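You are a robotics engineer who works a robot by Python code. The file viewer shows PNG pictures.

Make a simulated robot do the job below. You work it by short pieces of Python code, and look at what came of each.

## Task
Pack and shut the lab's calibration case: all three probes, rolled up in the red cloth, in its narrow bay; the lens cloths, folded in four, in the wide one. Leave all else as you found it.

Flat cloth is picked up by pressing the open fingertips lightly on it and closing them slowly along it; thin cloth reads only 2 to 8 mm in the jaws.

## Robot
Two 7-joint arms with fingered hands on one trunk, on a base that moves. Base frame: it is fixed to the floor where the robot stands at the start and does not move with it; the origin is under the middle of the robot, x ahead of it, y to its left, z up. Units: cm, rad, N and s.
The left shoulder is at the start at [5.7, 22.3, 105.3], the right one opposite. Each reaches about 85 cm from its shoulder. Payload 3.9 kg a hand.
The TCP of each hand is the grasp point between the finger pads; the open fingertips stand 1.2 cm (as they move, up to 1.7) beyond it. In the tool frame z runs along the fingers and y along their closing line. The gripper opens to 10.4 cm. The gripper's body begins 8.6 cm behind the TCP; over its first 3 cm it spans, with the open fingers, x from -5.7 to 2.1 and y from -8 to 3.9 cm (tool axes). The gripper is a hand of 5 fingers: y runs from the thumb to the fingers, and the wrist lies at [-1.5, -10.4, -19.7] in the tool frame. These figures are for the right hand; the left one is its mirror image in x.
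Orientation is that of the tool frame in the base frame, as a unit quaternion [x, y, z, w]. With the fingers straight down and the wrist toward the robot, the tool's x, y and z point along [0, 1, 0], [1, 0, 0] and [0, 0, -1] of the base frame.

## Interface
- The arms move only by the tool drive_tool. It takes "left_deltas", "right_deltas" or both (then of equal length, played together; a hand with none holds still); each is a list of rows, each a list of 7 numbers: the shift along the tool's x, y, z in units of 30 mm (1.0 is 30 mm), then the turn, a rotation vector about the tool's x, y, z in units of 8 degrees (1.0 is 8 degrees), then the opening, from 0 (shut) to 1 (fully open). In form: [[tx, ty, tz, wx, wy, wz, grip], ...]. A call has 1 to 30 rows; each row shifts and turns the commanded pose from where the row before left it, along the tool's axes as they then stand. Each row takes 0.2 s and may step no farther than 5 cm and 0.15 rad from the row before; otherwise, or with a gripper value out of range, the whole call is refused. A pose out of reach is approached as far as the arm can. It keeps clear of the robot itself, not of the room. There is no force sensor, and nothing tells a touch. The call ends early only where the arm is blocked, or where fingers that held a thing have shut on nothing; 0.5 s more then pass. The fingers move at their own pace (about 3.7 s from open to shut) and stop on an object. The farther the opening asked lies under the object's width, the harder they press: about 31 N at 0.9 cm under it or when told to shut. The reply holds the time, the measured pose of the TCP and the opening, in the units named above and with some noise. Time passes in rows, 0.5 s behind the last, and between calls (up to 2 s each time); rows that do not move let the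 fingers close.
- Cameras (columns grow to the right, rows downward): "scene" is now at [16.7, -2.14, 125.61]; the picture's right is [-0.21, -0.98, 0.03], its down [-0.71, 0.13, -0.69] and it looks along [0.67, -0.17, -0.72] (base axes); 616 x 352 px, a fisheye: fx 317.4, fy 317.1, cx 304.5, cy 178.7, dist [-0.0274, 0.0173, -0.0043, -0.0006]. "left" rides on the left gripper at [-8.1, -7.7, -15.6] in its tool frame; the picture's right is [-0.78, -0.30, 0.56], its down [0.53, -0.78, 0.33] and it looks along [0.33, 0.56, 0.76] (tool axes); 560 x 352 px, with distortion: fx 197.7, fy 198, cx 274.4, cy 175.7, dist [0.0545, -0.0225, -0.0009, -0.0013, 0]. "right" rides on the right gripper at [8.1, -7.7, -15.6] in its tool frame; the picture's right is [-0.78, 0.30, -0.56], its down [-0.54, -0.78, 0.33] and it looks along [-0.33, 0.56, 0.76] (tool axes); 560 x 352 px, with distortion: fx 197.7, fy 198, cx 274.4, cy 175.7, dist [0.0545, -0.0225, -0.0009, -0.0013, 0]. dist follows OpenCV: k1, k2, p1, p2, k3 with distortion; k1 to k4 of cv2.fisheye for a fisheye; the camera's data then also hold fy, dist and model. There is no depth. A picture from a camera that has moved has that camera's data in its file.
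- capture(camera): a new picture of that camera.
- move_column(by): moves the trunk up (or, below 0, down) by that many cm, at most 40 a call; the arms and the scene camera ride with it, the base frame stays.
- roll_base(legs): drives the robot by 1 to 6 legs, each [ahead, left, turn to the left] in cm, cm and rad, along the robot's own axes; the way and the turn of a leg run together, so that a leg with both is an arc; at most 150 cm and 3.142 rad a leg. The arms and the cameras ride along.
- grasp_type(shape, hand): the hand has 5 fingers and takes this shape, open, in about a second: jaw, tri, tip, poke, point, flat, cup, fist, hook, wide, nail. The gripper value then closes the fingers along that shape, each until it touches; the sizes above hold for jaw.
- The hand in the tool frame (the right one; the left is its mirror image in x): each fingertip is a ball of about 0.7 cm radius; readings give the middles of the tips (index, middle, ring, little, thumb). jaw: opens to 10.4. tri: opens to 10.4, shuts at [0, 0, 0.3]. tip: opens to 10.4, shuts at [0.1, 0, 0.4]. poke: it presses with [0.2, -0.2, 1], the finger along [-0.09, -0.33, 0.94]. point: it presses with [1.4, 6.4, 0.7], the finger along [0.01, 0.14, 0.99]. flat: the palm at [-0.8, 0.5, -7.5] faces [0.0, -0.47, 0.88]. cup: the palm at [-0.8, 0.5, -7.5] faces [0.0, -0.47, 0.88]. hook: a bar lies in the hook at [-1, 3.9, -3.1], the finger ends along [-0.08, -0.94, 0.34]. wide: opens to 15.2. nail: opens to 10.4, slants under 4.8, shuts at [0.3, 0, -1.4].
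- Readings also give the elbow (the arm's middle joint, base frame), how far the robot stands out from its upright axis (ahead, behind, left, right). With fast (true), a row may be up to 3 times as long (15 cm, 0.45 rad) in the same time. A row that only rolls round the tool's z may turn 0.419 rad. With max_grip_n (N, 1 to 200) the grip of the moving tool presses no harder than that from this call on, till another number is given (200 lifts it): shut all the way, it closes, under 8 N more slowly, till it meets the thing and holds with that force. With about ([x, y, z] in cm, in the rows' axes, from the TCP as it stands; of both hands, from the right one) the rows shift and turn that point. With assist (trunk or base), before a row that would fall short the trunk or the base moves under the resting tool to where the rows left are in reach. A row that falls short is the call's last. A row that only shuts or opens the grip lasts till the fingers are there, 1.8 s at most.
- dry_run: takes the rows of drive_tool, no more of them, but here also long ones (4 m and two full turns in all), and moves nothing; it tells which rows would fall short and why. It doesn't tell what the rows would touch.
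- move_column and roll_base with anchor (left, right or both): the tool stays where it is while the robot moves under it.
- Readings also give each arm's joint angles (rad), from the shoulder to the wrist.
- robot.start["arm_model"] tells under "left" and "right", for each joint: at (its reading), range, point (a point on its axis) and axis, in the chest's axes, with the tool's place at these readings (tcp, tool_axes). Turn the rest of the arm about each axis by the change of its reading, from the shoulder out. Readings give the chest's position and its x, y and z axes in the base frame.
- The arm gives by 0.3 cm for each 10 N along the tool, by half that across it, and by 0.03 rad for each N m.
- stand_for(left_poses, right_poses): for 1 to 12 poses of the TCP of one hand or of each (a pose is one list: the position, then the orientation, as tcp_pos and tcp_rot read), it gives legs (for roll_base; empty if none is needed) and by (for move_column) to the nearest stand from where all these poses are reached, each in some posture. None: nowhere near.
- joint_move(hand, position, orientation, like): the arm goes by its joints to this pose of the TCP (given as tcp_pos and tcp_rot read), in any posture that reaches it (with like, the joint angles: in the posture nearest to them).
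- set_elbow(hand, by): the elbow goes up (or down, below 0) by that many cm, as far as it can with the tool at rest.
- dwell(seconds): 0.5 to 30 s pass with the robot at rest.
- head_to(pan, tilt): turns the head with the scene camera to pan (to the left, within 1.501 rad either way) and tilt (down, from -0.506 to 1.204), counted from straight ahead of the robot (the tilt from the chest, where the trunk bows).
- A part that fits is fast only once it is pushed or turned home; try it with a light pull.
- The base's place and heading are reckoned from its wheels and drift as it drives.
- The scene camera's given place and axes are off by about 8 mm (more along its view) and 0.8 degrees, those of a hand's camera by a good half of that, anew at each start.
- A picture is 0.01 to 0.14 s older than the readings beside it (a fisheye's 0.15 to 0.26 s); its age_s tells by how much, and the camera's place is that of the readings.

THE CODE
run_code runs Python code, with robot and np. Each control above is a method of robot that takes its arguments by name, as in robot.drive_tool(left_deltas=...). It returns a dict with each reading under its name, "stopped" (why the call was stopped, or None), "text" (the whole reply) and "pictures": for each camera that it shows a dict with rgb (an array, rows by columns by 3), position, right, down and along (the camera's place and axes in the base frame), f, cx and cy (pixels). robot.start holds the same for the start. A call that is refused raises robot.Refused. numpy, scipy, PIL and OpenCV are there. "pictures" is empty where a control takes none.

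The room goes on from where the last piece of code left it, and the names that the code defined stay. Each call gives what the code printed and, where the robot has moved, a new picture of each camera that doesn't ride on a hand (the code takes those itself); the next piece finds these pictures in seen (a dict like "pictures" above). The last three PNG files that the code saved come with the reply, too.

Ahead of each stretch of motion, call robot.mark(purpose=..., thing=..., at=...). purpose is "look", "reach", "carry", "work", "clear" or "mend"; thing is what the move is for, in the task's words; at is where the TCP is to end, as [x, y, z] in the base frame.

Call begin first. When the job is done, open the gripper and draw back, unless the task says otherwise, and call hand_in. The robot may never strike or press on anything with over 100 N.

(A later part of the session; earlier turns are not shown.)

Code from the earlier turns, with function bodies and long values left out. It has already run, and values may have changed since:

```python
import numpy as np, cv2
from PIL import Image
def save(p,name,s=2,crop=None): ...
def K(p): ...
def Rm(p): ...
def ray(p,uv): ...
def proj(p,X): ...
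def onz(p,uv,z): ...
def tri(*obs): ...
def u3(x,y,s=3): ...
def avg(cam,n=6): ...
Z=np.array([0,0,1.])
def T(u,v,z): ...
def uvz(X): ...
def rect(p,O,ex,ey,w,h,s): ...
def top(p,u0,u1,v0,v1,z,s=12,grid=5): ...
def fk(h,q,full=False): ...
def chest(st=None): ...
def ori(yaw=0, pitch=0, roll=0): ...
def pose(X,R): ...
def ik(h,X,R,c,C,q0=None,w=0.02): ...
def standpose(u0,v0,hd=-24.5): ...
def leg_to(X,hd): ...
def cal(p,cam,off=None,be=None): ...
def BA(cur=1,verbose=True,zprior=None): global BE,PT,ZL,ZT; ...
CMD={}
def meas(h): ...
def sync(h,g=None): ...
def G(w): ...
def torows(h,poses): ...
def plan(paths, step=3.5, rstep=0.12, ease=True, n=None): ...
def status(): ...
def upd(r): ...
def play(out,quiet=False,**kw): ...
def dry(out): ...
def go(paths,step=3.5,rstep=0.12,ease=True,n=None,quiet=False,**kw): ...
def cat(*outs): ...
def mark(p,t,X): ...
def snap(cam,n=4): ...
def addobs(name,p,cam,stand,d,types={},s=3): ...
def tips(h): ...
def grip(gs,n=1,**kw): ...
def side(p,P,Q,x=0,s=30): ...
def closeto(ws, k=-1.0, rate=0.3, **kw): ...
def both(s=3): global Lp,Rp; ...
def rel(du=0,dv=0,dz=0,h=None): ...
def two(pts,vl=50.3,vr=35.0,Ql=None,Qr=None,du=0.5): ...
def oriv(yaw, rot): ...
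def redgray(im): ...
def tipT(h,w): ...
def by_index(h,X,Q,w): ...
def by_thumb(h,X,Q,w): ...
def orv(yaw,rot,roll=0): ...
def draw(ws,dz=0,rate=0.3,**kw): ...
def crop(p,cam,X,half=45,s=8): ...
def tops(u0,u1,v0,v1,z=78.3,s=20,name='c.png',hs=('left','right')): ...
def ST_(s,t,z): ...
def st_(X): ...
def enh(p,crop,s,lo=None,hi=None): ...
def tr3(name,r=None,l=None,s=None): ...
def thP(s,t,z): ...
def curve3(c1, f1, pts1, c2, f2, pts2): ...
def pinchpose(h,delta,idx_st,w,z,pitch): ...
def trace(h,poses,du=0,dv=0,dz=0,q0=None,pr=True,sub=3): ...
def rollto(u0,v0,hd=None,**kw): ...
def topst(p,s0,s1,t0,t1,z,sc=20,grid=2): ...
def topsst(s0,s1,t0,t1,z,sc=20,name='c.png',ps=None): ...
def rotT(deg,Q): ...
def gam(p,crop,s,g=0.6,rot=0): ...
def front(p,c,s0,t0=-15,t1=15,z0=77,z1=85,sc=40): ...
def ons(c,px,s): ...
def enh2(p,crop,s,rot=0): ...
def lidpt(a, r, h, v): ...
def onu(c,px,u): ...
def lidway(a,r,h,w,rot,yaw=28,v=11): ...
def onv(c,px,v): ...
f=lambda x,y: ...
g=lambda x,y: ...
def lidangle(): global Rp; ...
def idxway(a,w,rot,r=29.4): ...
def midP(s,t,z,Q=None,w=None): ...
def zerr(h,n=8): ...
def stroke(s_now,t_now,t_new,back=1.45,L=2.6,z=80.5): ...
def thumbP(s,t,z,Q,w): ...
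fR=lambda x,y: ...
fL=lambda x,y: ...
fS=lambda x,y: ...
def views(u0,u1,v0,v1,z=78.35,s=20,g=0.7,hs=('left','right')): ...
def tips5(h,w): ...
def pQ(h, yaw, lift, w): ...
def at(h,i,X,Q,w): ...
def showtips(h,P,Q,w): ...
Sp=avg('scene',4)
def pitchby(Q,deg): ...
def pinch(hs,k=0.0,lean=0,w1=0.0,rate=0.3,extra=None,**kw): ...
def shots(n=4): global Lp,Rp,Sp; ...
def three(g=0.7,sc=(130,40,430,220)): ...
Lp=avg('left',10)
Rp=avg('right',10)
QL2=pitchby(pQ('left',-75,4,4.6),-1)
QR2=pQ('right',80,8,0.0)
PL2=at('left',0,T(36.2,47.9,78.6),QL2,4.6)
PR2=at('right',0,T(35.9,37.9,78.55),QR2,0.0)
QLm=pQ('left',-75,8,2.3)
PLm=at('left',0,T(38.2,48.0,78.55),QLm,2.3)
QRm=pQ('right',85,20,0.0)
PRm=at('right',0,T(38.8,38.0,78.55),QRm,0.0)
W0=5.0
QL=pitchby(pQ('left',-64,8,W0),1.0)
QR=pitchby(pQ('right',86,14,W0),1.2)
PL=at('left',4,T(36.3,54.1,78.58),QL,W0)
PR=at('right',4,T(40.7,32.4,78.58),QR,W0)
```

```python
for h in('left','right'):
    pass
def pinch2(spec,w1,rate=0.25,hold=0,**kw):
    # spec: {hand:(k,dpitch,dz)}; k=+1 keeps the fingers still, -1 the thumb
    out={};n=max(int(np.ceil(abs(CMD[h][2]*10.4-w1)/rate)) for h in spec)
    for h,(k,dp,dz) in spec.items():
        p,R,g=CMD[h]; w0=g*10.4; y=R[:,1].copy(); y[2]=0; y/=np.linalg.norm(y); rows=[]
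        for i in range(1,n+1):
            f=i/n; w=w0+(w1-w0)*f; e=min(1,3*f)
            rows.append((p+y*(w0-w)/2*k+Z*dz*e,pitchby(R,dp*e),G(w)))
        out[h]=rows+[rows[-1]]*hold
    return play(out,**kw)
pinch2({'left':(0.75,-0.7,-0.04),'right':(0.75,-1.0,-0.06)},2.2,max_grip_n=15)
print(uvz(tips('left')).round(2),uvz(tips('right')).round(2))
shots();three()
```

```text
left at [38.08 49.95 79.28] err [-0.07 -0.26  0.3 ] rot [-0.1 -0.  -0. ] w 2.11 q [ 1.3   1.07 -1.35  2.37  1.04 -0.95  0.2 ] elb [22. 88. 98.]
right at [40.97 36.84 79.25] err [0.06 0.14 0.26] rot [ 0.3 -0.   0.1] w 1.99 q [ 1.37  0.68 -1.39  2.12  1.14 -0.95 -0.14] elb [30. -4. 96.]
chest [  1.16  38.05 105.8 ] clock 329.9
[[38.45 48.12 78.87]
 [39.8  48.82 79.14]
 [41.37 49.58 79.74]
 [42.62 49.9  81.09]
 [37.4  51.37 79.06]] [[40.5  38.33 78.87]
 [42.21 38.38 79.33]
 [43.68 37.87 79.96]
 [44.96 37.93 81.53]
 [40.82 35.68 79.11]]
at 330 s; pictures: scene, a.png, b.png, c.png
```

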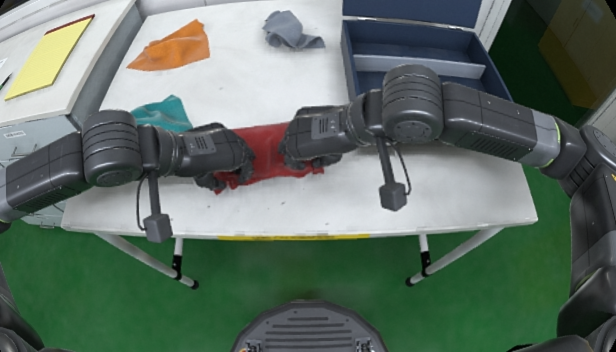

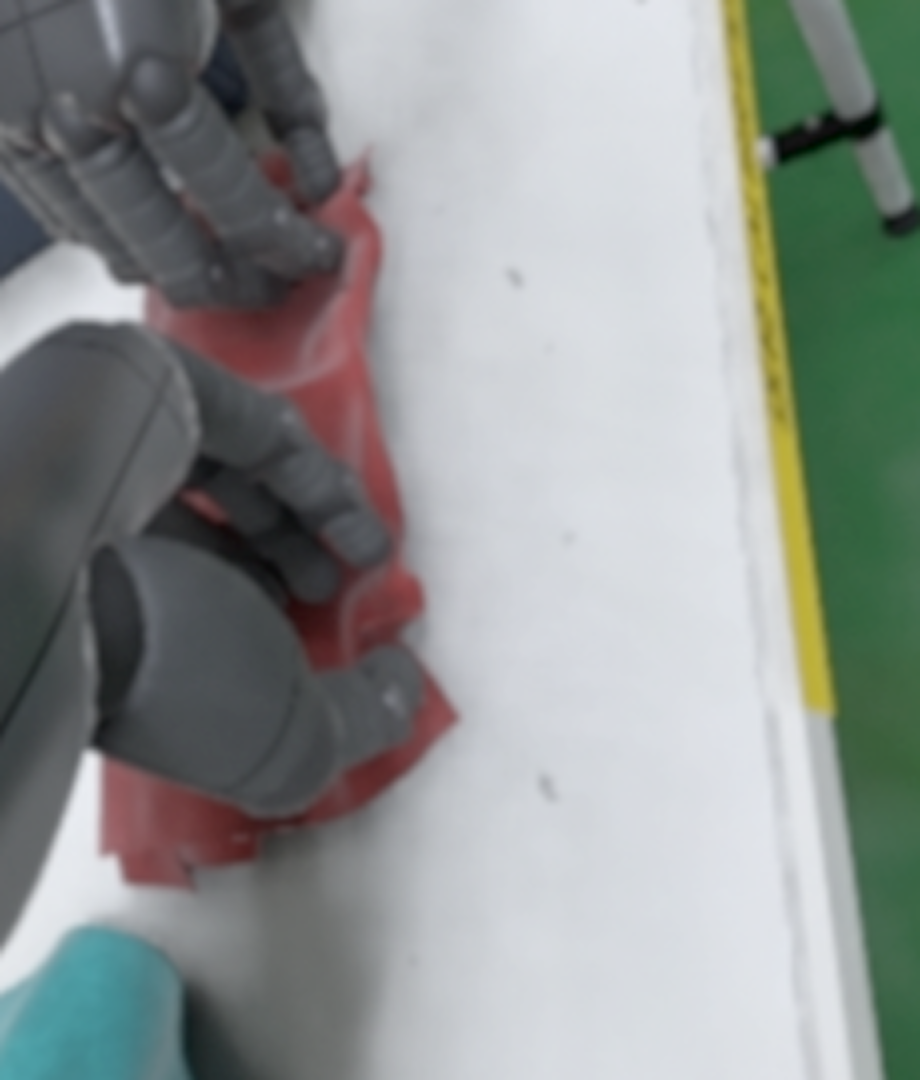

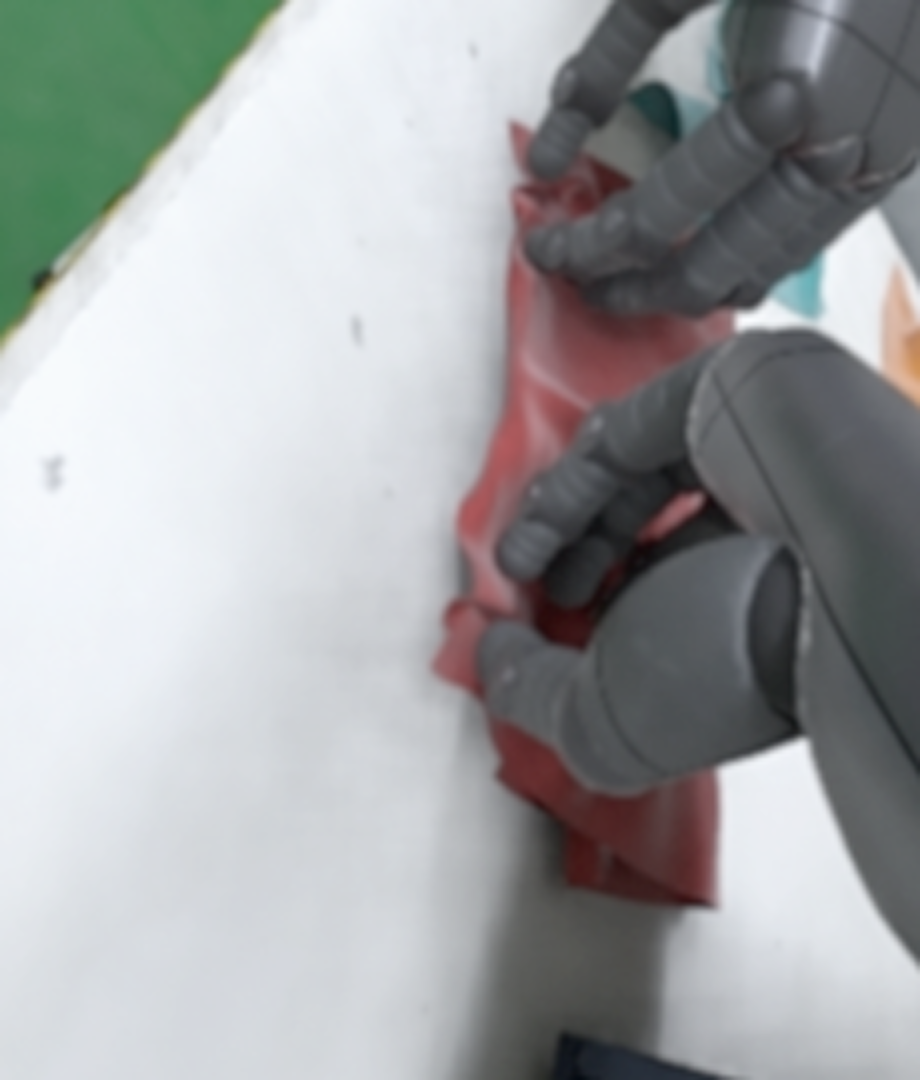

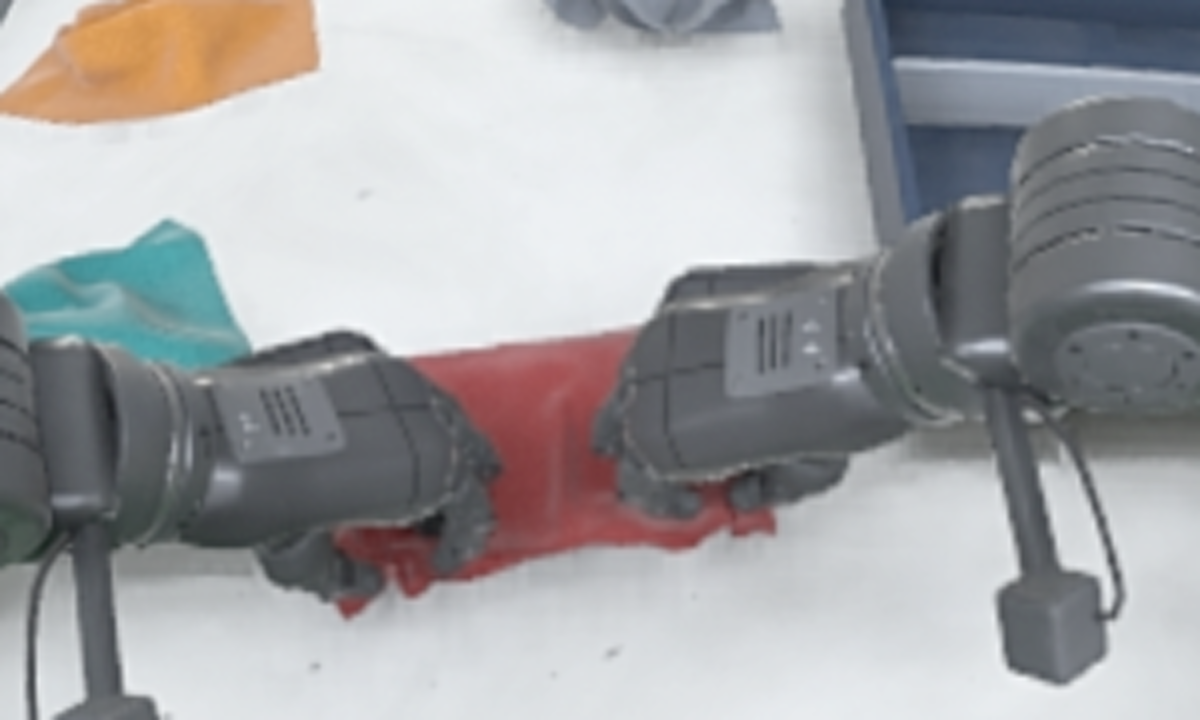

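```python
shots(10)
Image.fromarray(np.hstack([gam(Lp,(255,180,320,255),10,0.5),gam(Rp,(235,80,310,155),10,0.5)])).save('a.png')
Image.fromarray(np.hstack([gam(Rp,(235,180,310,255),10,0.5),gam(Lp,(230,80,305,155),10,0.5)])).save('b.png')
Image.fromarray(np.hstack([gam(Sp,(200,165,260,205),11,0.5),gam(Sp,(275,150,335,190),11,0.5)])).save('c.png')
```

```text
at 330 s; pictures: a.png, b.png, c.png
```

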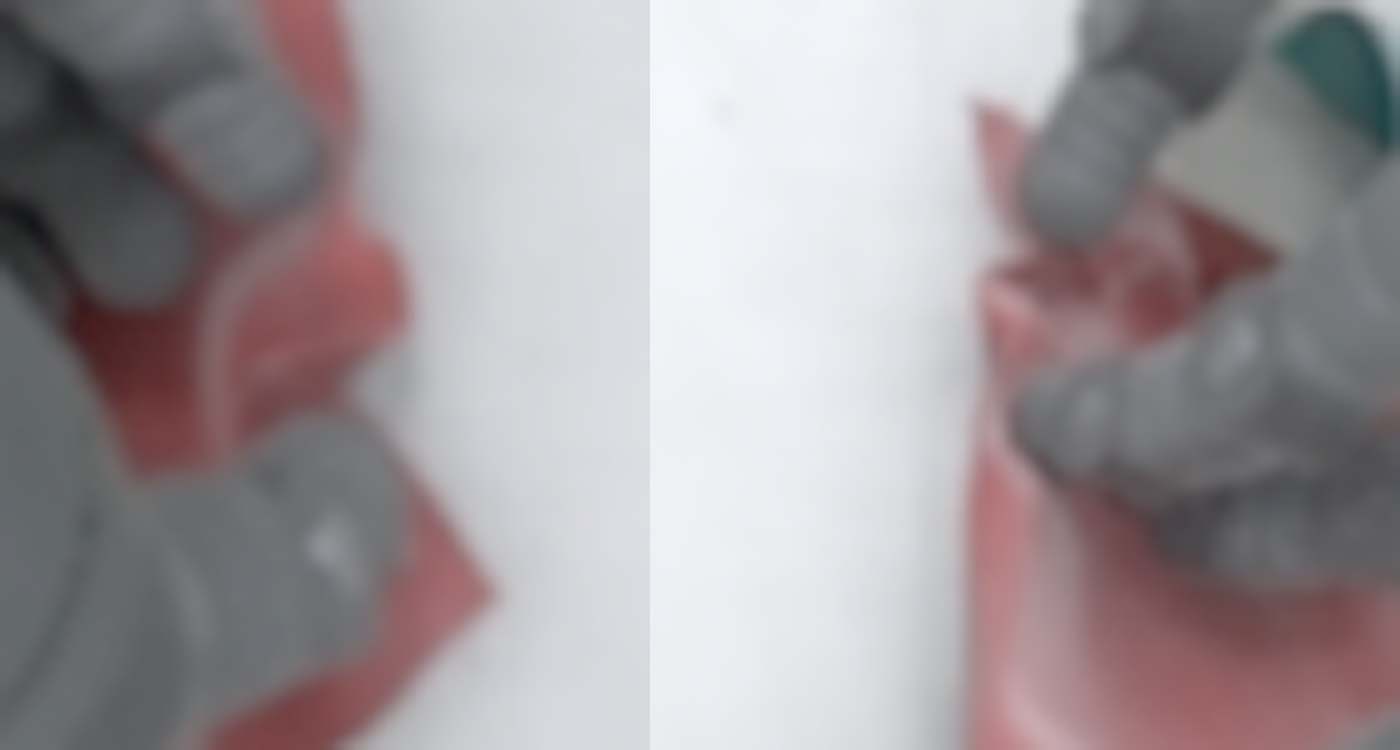

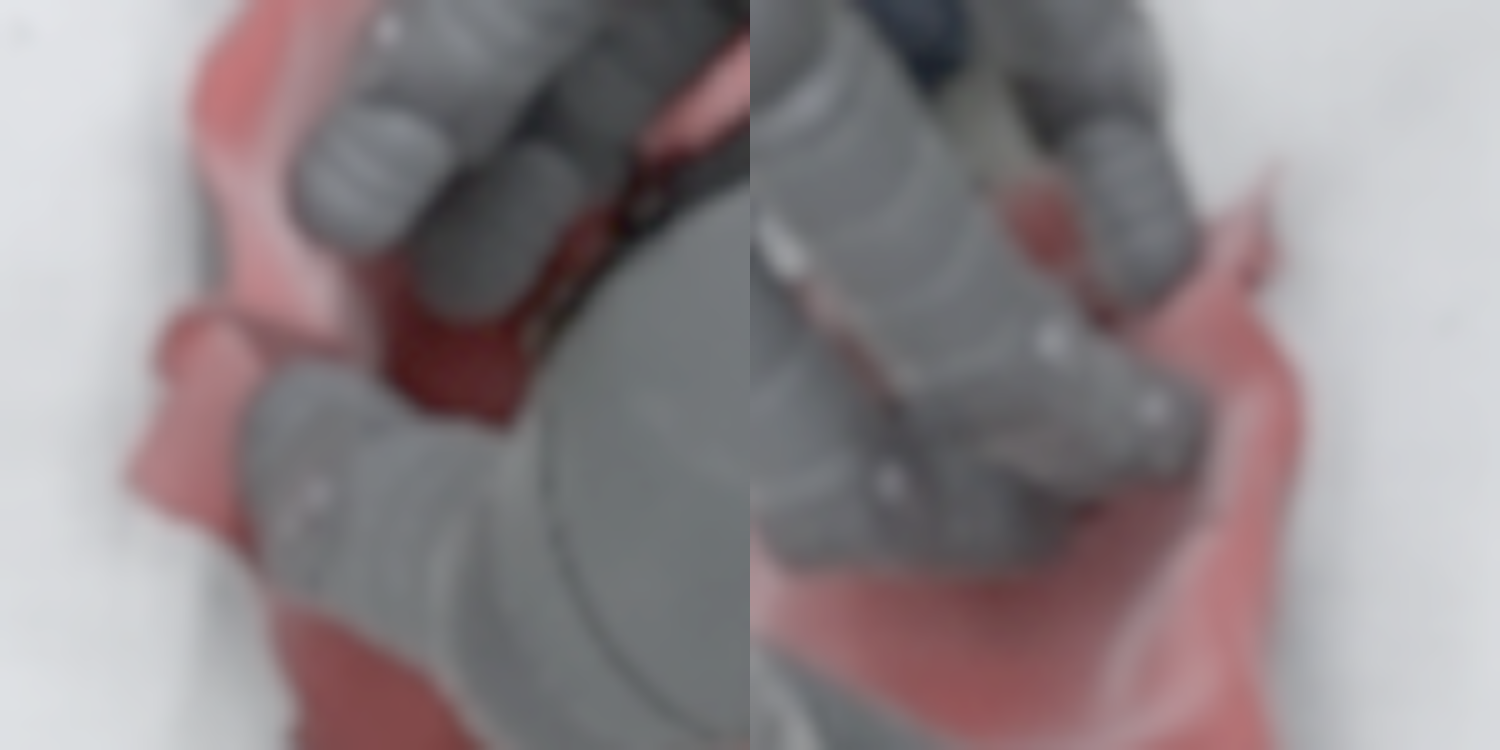

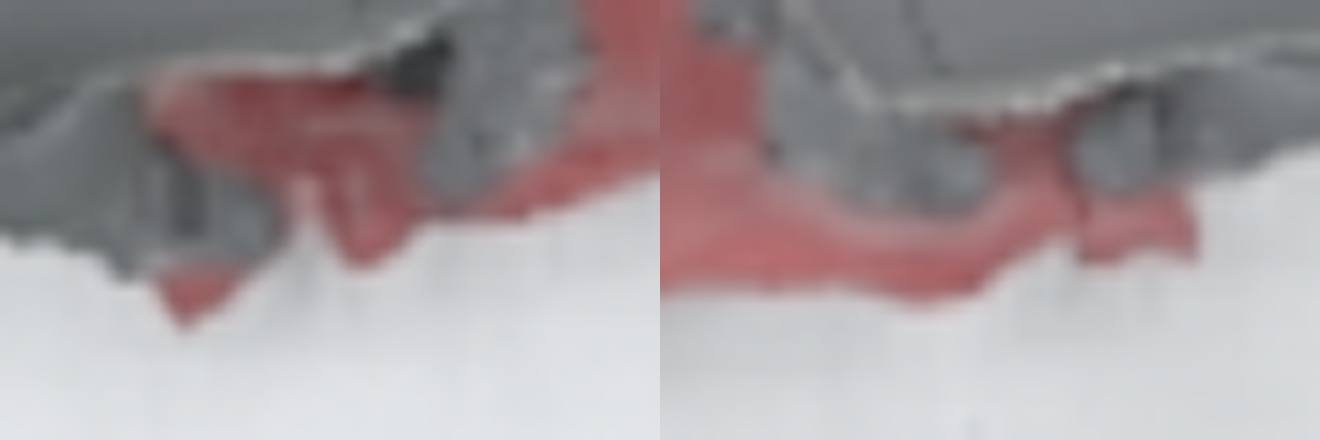

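```python
pinch2({'left':(0.5,0.7,0),'right':(0.5,0.7,0)},0.0,hold=2,max_grip_n=15)
print(uvz(tips('left')).round(2),uvz(tips('right')).round(2))
shots(8)
Image.fromarray(np.hstack([gam(Lp,(255,180,320,255),10,0.5),gam(Rp,(235,80,310,155),10,0.5)])).save('a.png')
Image.fromarray(np.hstack([gam(Rp,(235,180,310,255),10,0.5),gam(Lp,(230,80,305,155),10,0.5)])).save('b.png')
Image.fromarray(np.hstack([gam(Sp,(200,165,260,205),11,0.5),gam(Sp,(275,150,335,190),11,0.5)])).save('c.png')
```

```text
left at [38.32 49.53 79.28] err [-0.07 -0.18  0.3 ] rot [-0.1  0.3  0.2] w 0.21 q [ 1.3   1.06 -1.35  2.36  1.04 -0.95  0.21] elb [22. 88. 98.]
right at [41.08 37.32 79.37] err [0.14 0.07 0.38] rot [ 0.5 -0.2  0.1] w 0.1 q [ 1.36  0.67 -1.39  2.12  1.14 -0.94 -0.14] elb [30. -3. 96.]
chest [  1.16  38.06 105.8 ] clock 333.6
[[38.16 48.62 78.87]
 [39.58 49.49 79.15]
 [40.9  50.55 79.68]
 [42.14 50.87 81.03]
 [38.1  50.08 79.  ]] [[40.6  38.13 78.97]
 [42.26 37.66 79.44]
 [43.69 37.28 79.95]
 [44.98 37.3  81.56]
 [41.07 36.93 79.27]]
at 334 s; pictures: scene, a.png, b.png, c.png
```

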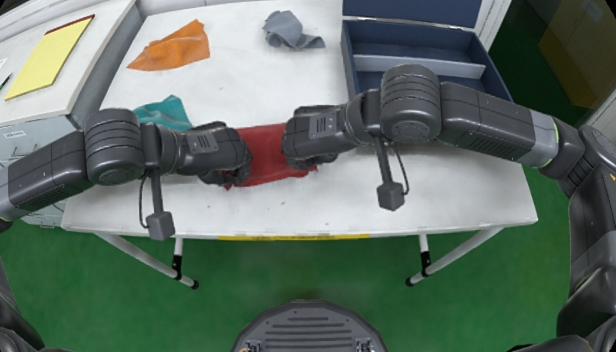

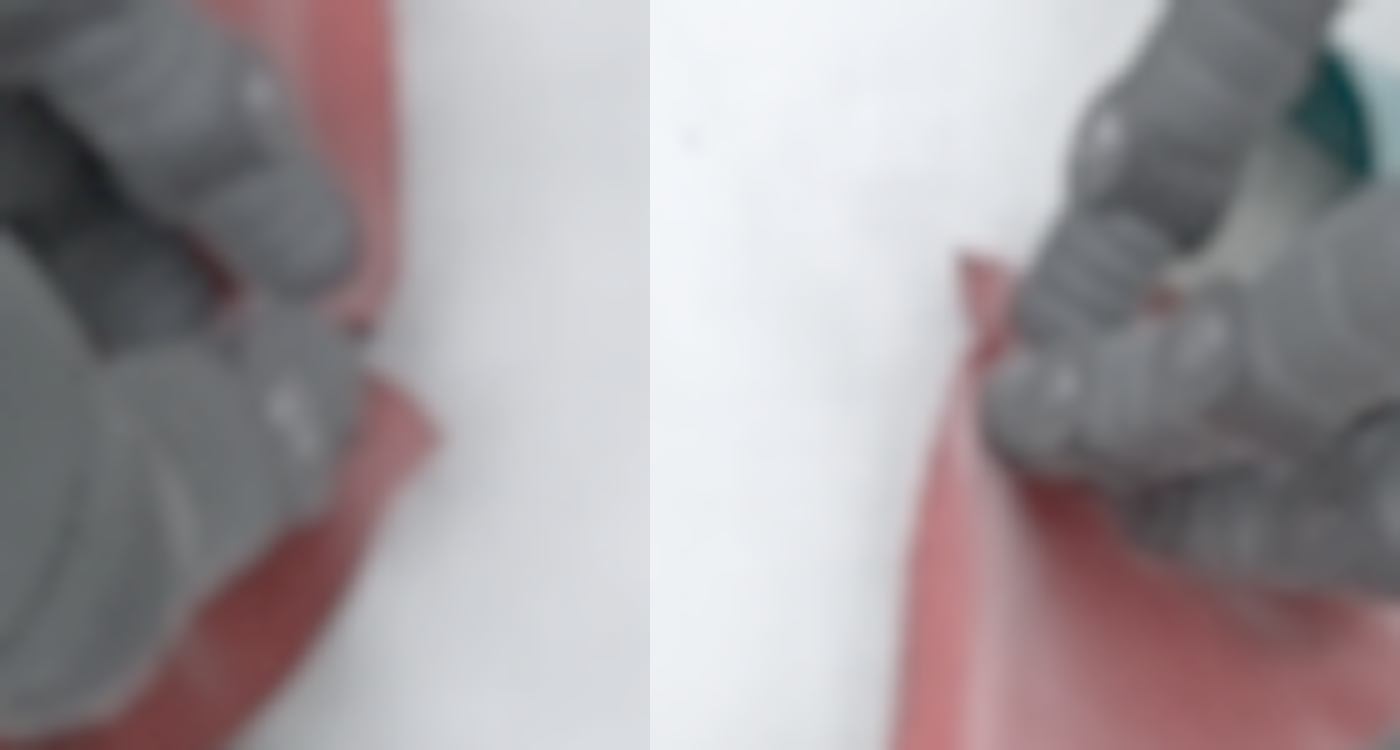

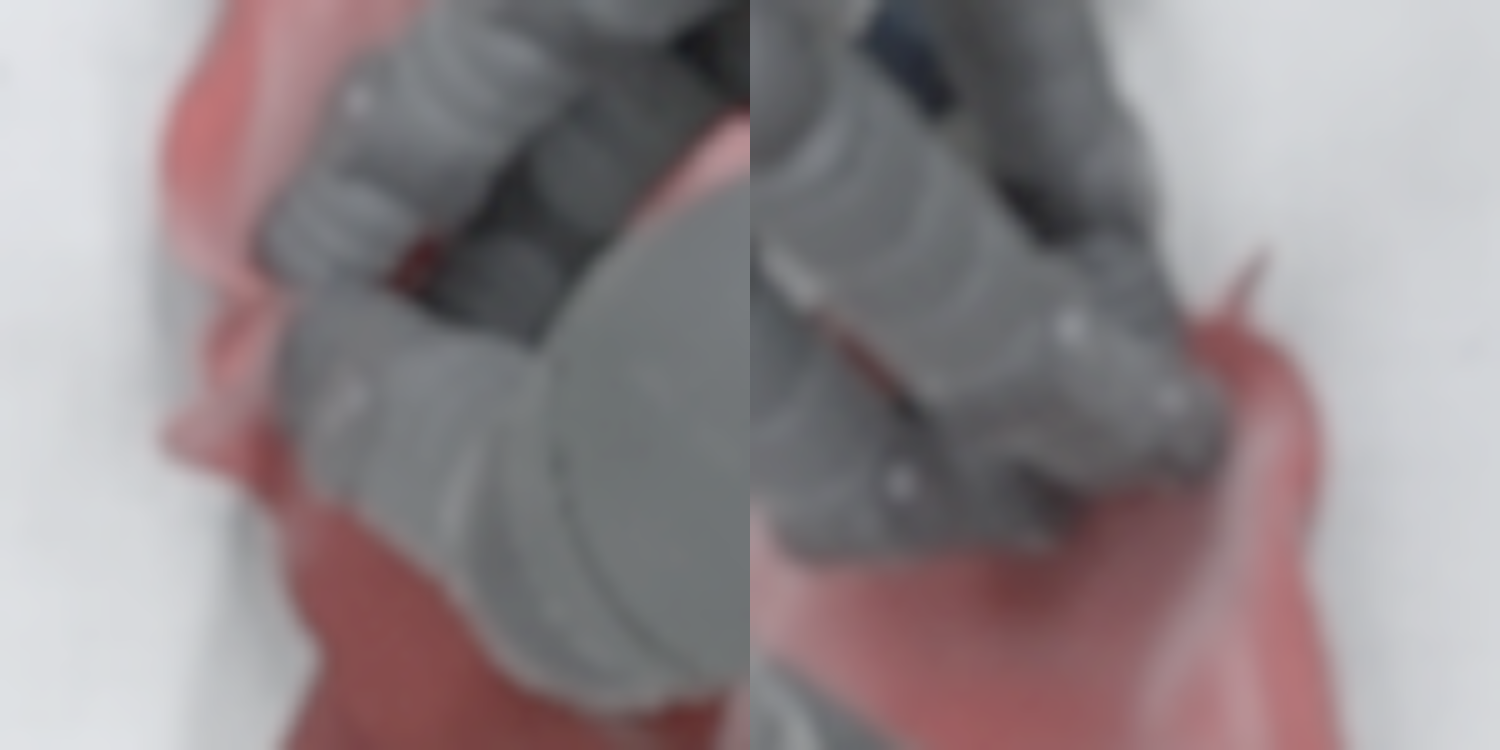

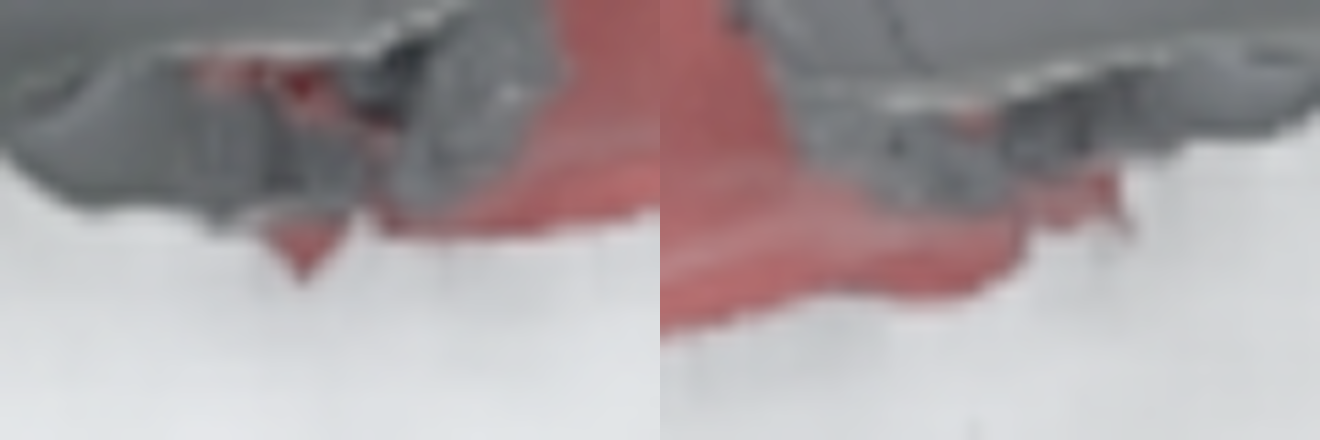

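```python
mark('mend','red cloth: lift the outer flap',rel(0,0,2.4,'right'))
go({h:[(rel(0.2,0,2.4,h),None,None)] for h in('left','right')},n=5)
print(uvz(tips('left')).round(2),uvz(tips('right')).round(2))
shots();three()
```

```text
left at [38.53 49.54 81.5 ] err [-0.06 -0.17  0.12] rot [-0.1 -0.   0.2] w 0.16 q [ 1.35  1.06 -1.32  2.37  1.11 -0.99  0.21] elb [22. 88. 99.]
right at [41.23 37.28 81.52] err [0.09 0.02 0.13] rot [ 0.2  0.  -0. ] w 0.0 q [ 1.41  0.67 -1.36  2.13  1.19 -0.98 -0.14] elb [30. -3. 97.]
chest [  1.24  38.07 105.79] clock 335.1
[[38.29 48.64 81.04]
 [39.87 49.4  81.4 ]
 [41.09 50.58 81.99]
 [42.34 51.03 83.27]
 [38.32 50.03 81.32]] [[40.75 38.09 81.12]
 [42.42 37.75 81.55]
 [43.84 37.24 82.09]
 [45.17 37.2  83.7 ]
 [41.34 37.01 81.52]]
at 335 s; pictures: scene, a.png, b.png, c.png
```

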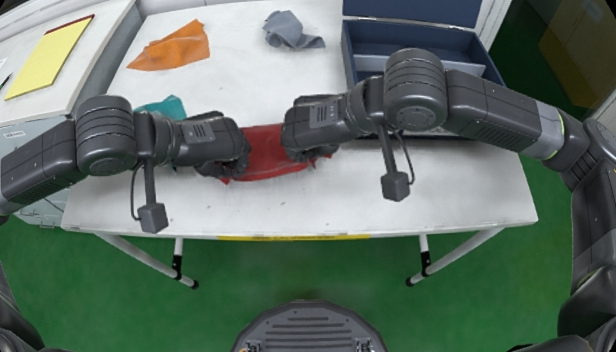

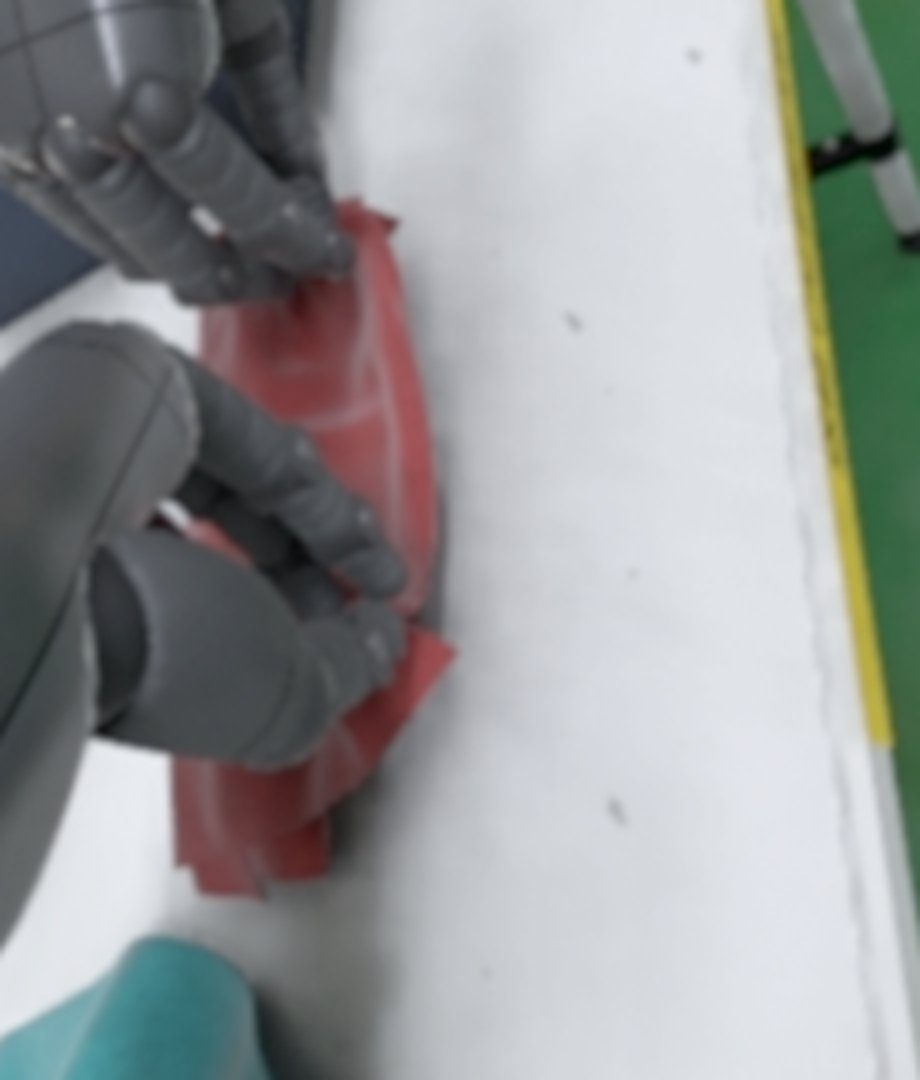

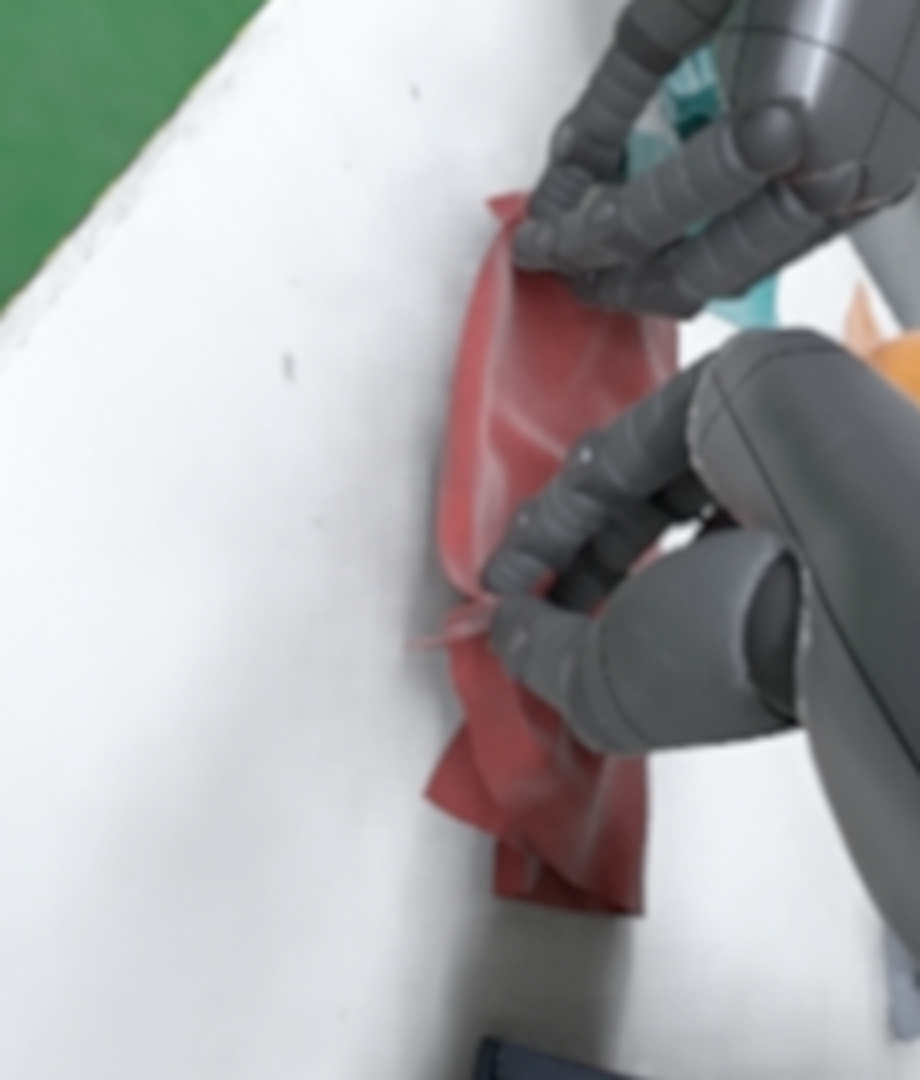

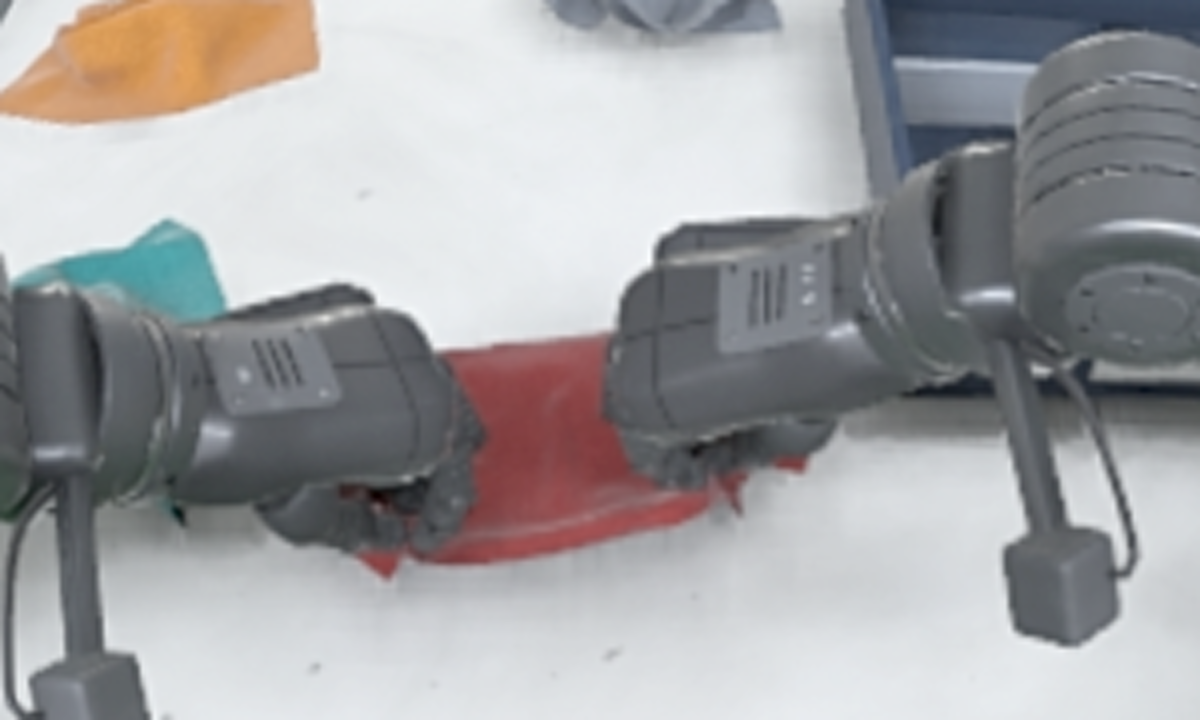

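```python
def arcp(cu,v,r,th,cz=78.6): return T(cu-r*np.cos(np.radians(th)),v,cz+r*np.sin(np.radians(th)))
mark('mend','red cloth: open the outer flap',arcp(50.8,37.2,9.8,95))
QL3=pQ('left',-68,4,0);QR3=pQ('right',82,6,0)
go({'left':[(arcp(48.8,49.6,10.3,40),CMD['left'][1],None),(arcp(48.8,49.6,10.2,70),QL3,None),(arcp(48.8,49.6,10.0,98),QL3,None)],
    'right':[(arcp(50.8,37.3,9.9,40),CMD['right'][1],None),(arcp(50.8,37.3,9.8,70),QR3,None),(arcp(50.8,37.3,9.6,95),QR3,None)]},step=1.3)
shots();
Image.fromarray(gam(Lp,(200,60,440,340),4,0.7)).save('a.png');Image.fromarray(gam(Rp,(120,60,360,340),4,0.7)).save('b.png');Image.fromarray(gam(Sp,(170,70,380,210),6,0.7)).save('c.png')
```

```text
left at [50.18 49.41 88.56] err [-0.01 -0.19  0.06] rot [0.1 0.1 0.1] w 0.16 q [ 1.5   0.89 -1.2   1.89  1.59 -1.04 -0.25] elb [ 27.  84. 101.]
right at [51.73 37.31 88.23] err [0.09 0.01 0.07] rot [ 0.5  0.1 -0.1] w 0.0 q [ 1.52  0.55 -1.23  1.67  1.61 -1.05 -0.43] elb [ 33.  -0. 100.]
chest [  1.31  38.07 105.91] clock 338.3
at 338 s; pictures: scene, a.png, b.png, c.png
```

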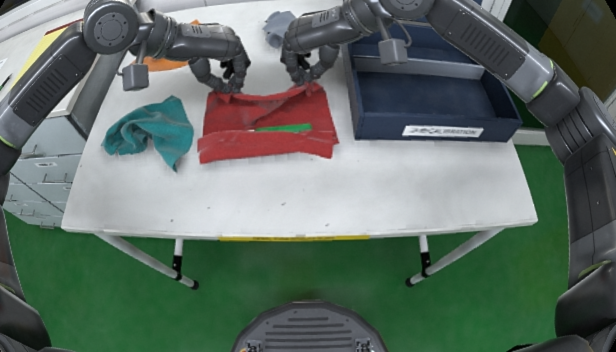

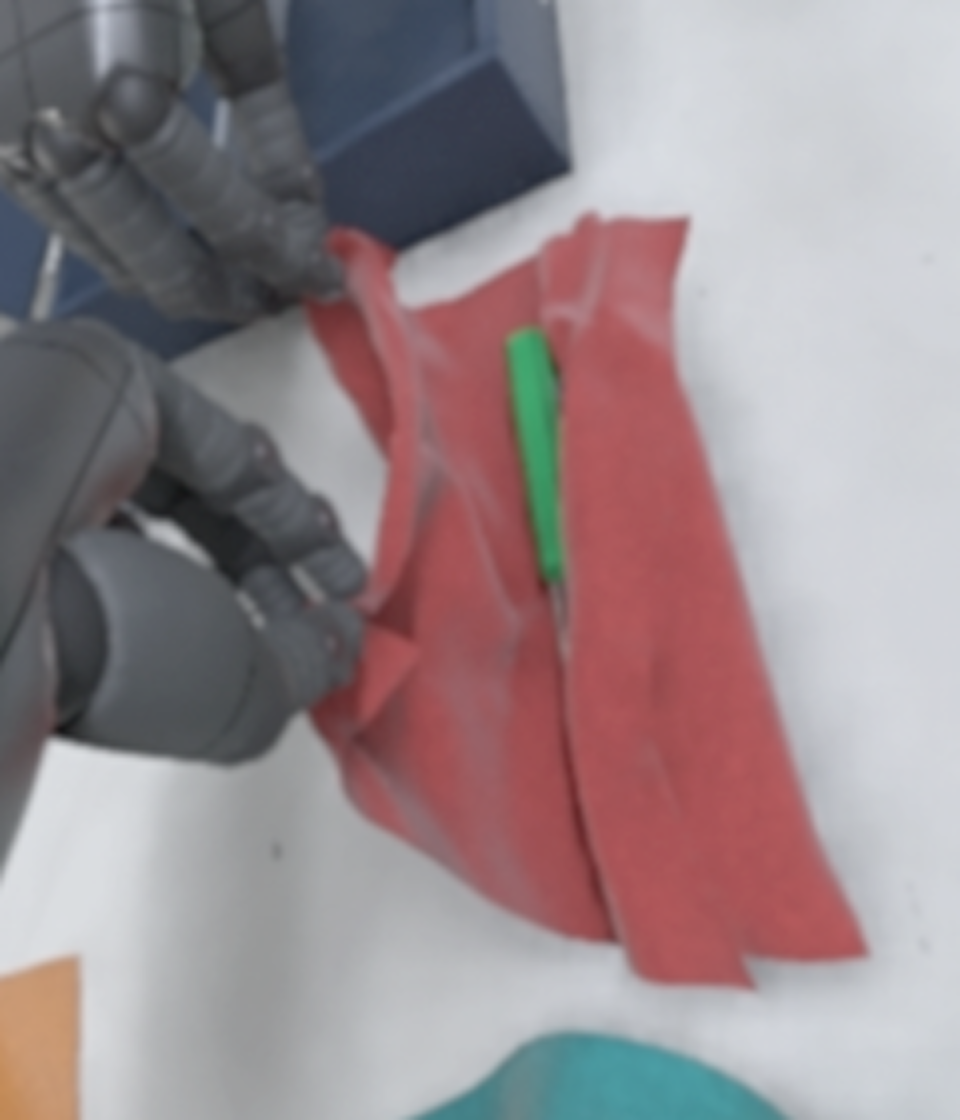

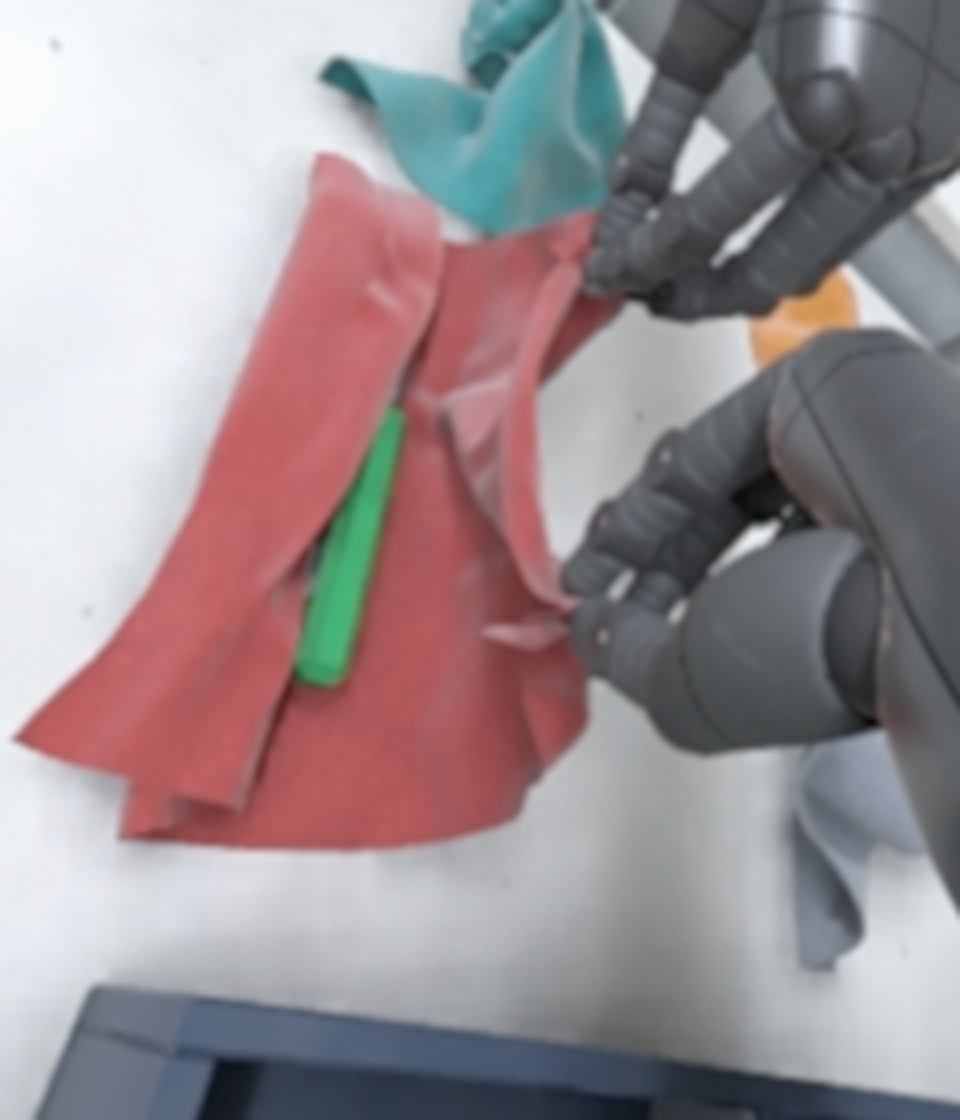

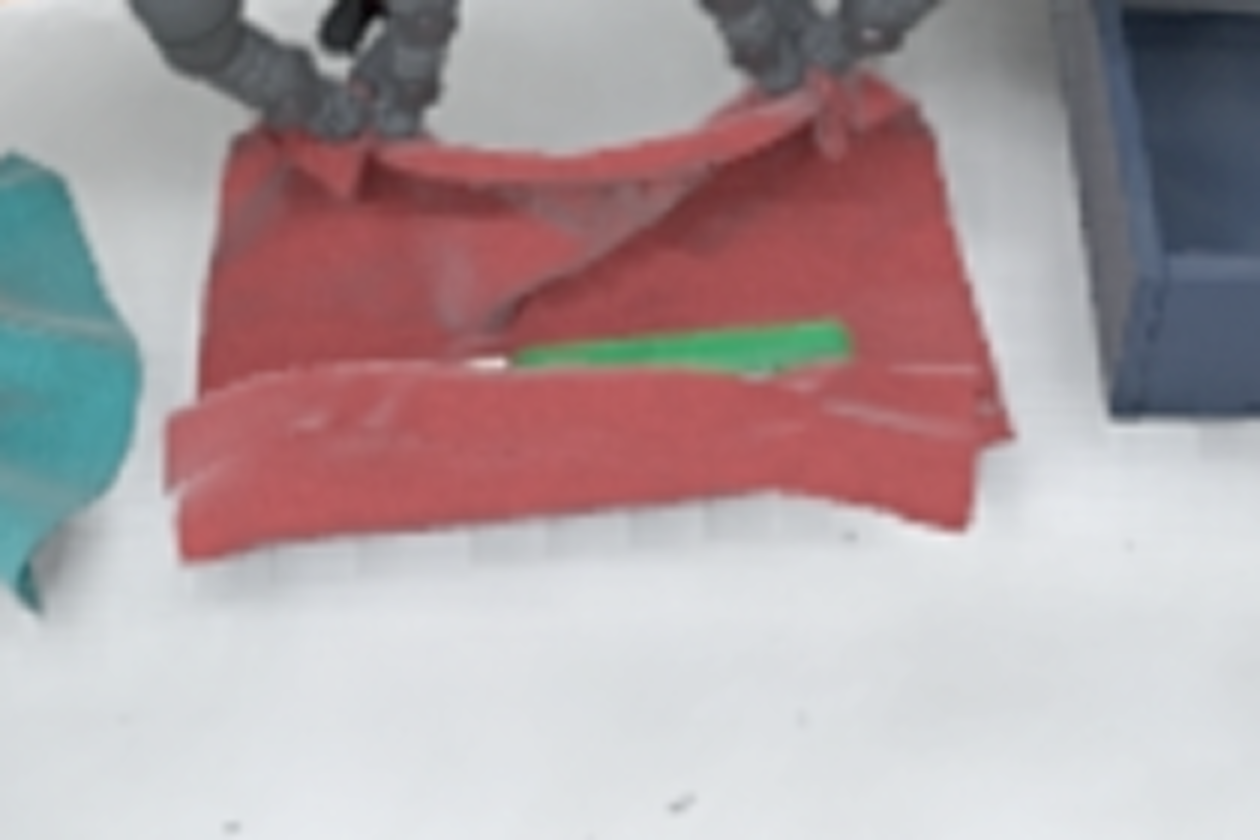

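```python
shots(10)
views(36,56,28,60,z=79.3,s=32,g=0.75,hs=())
```

```text
at 338 s; pictures: a.png, b.png, c.png
```

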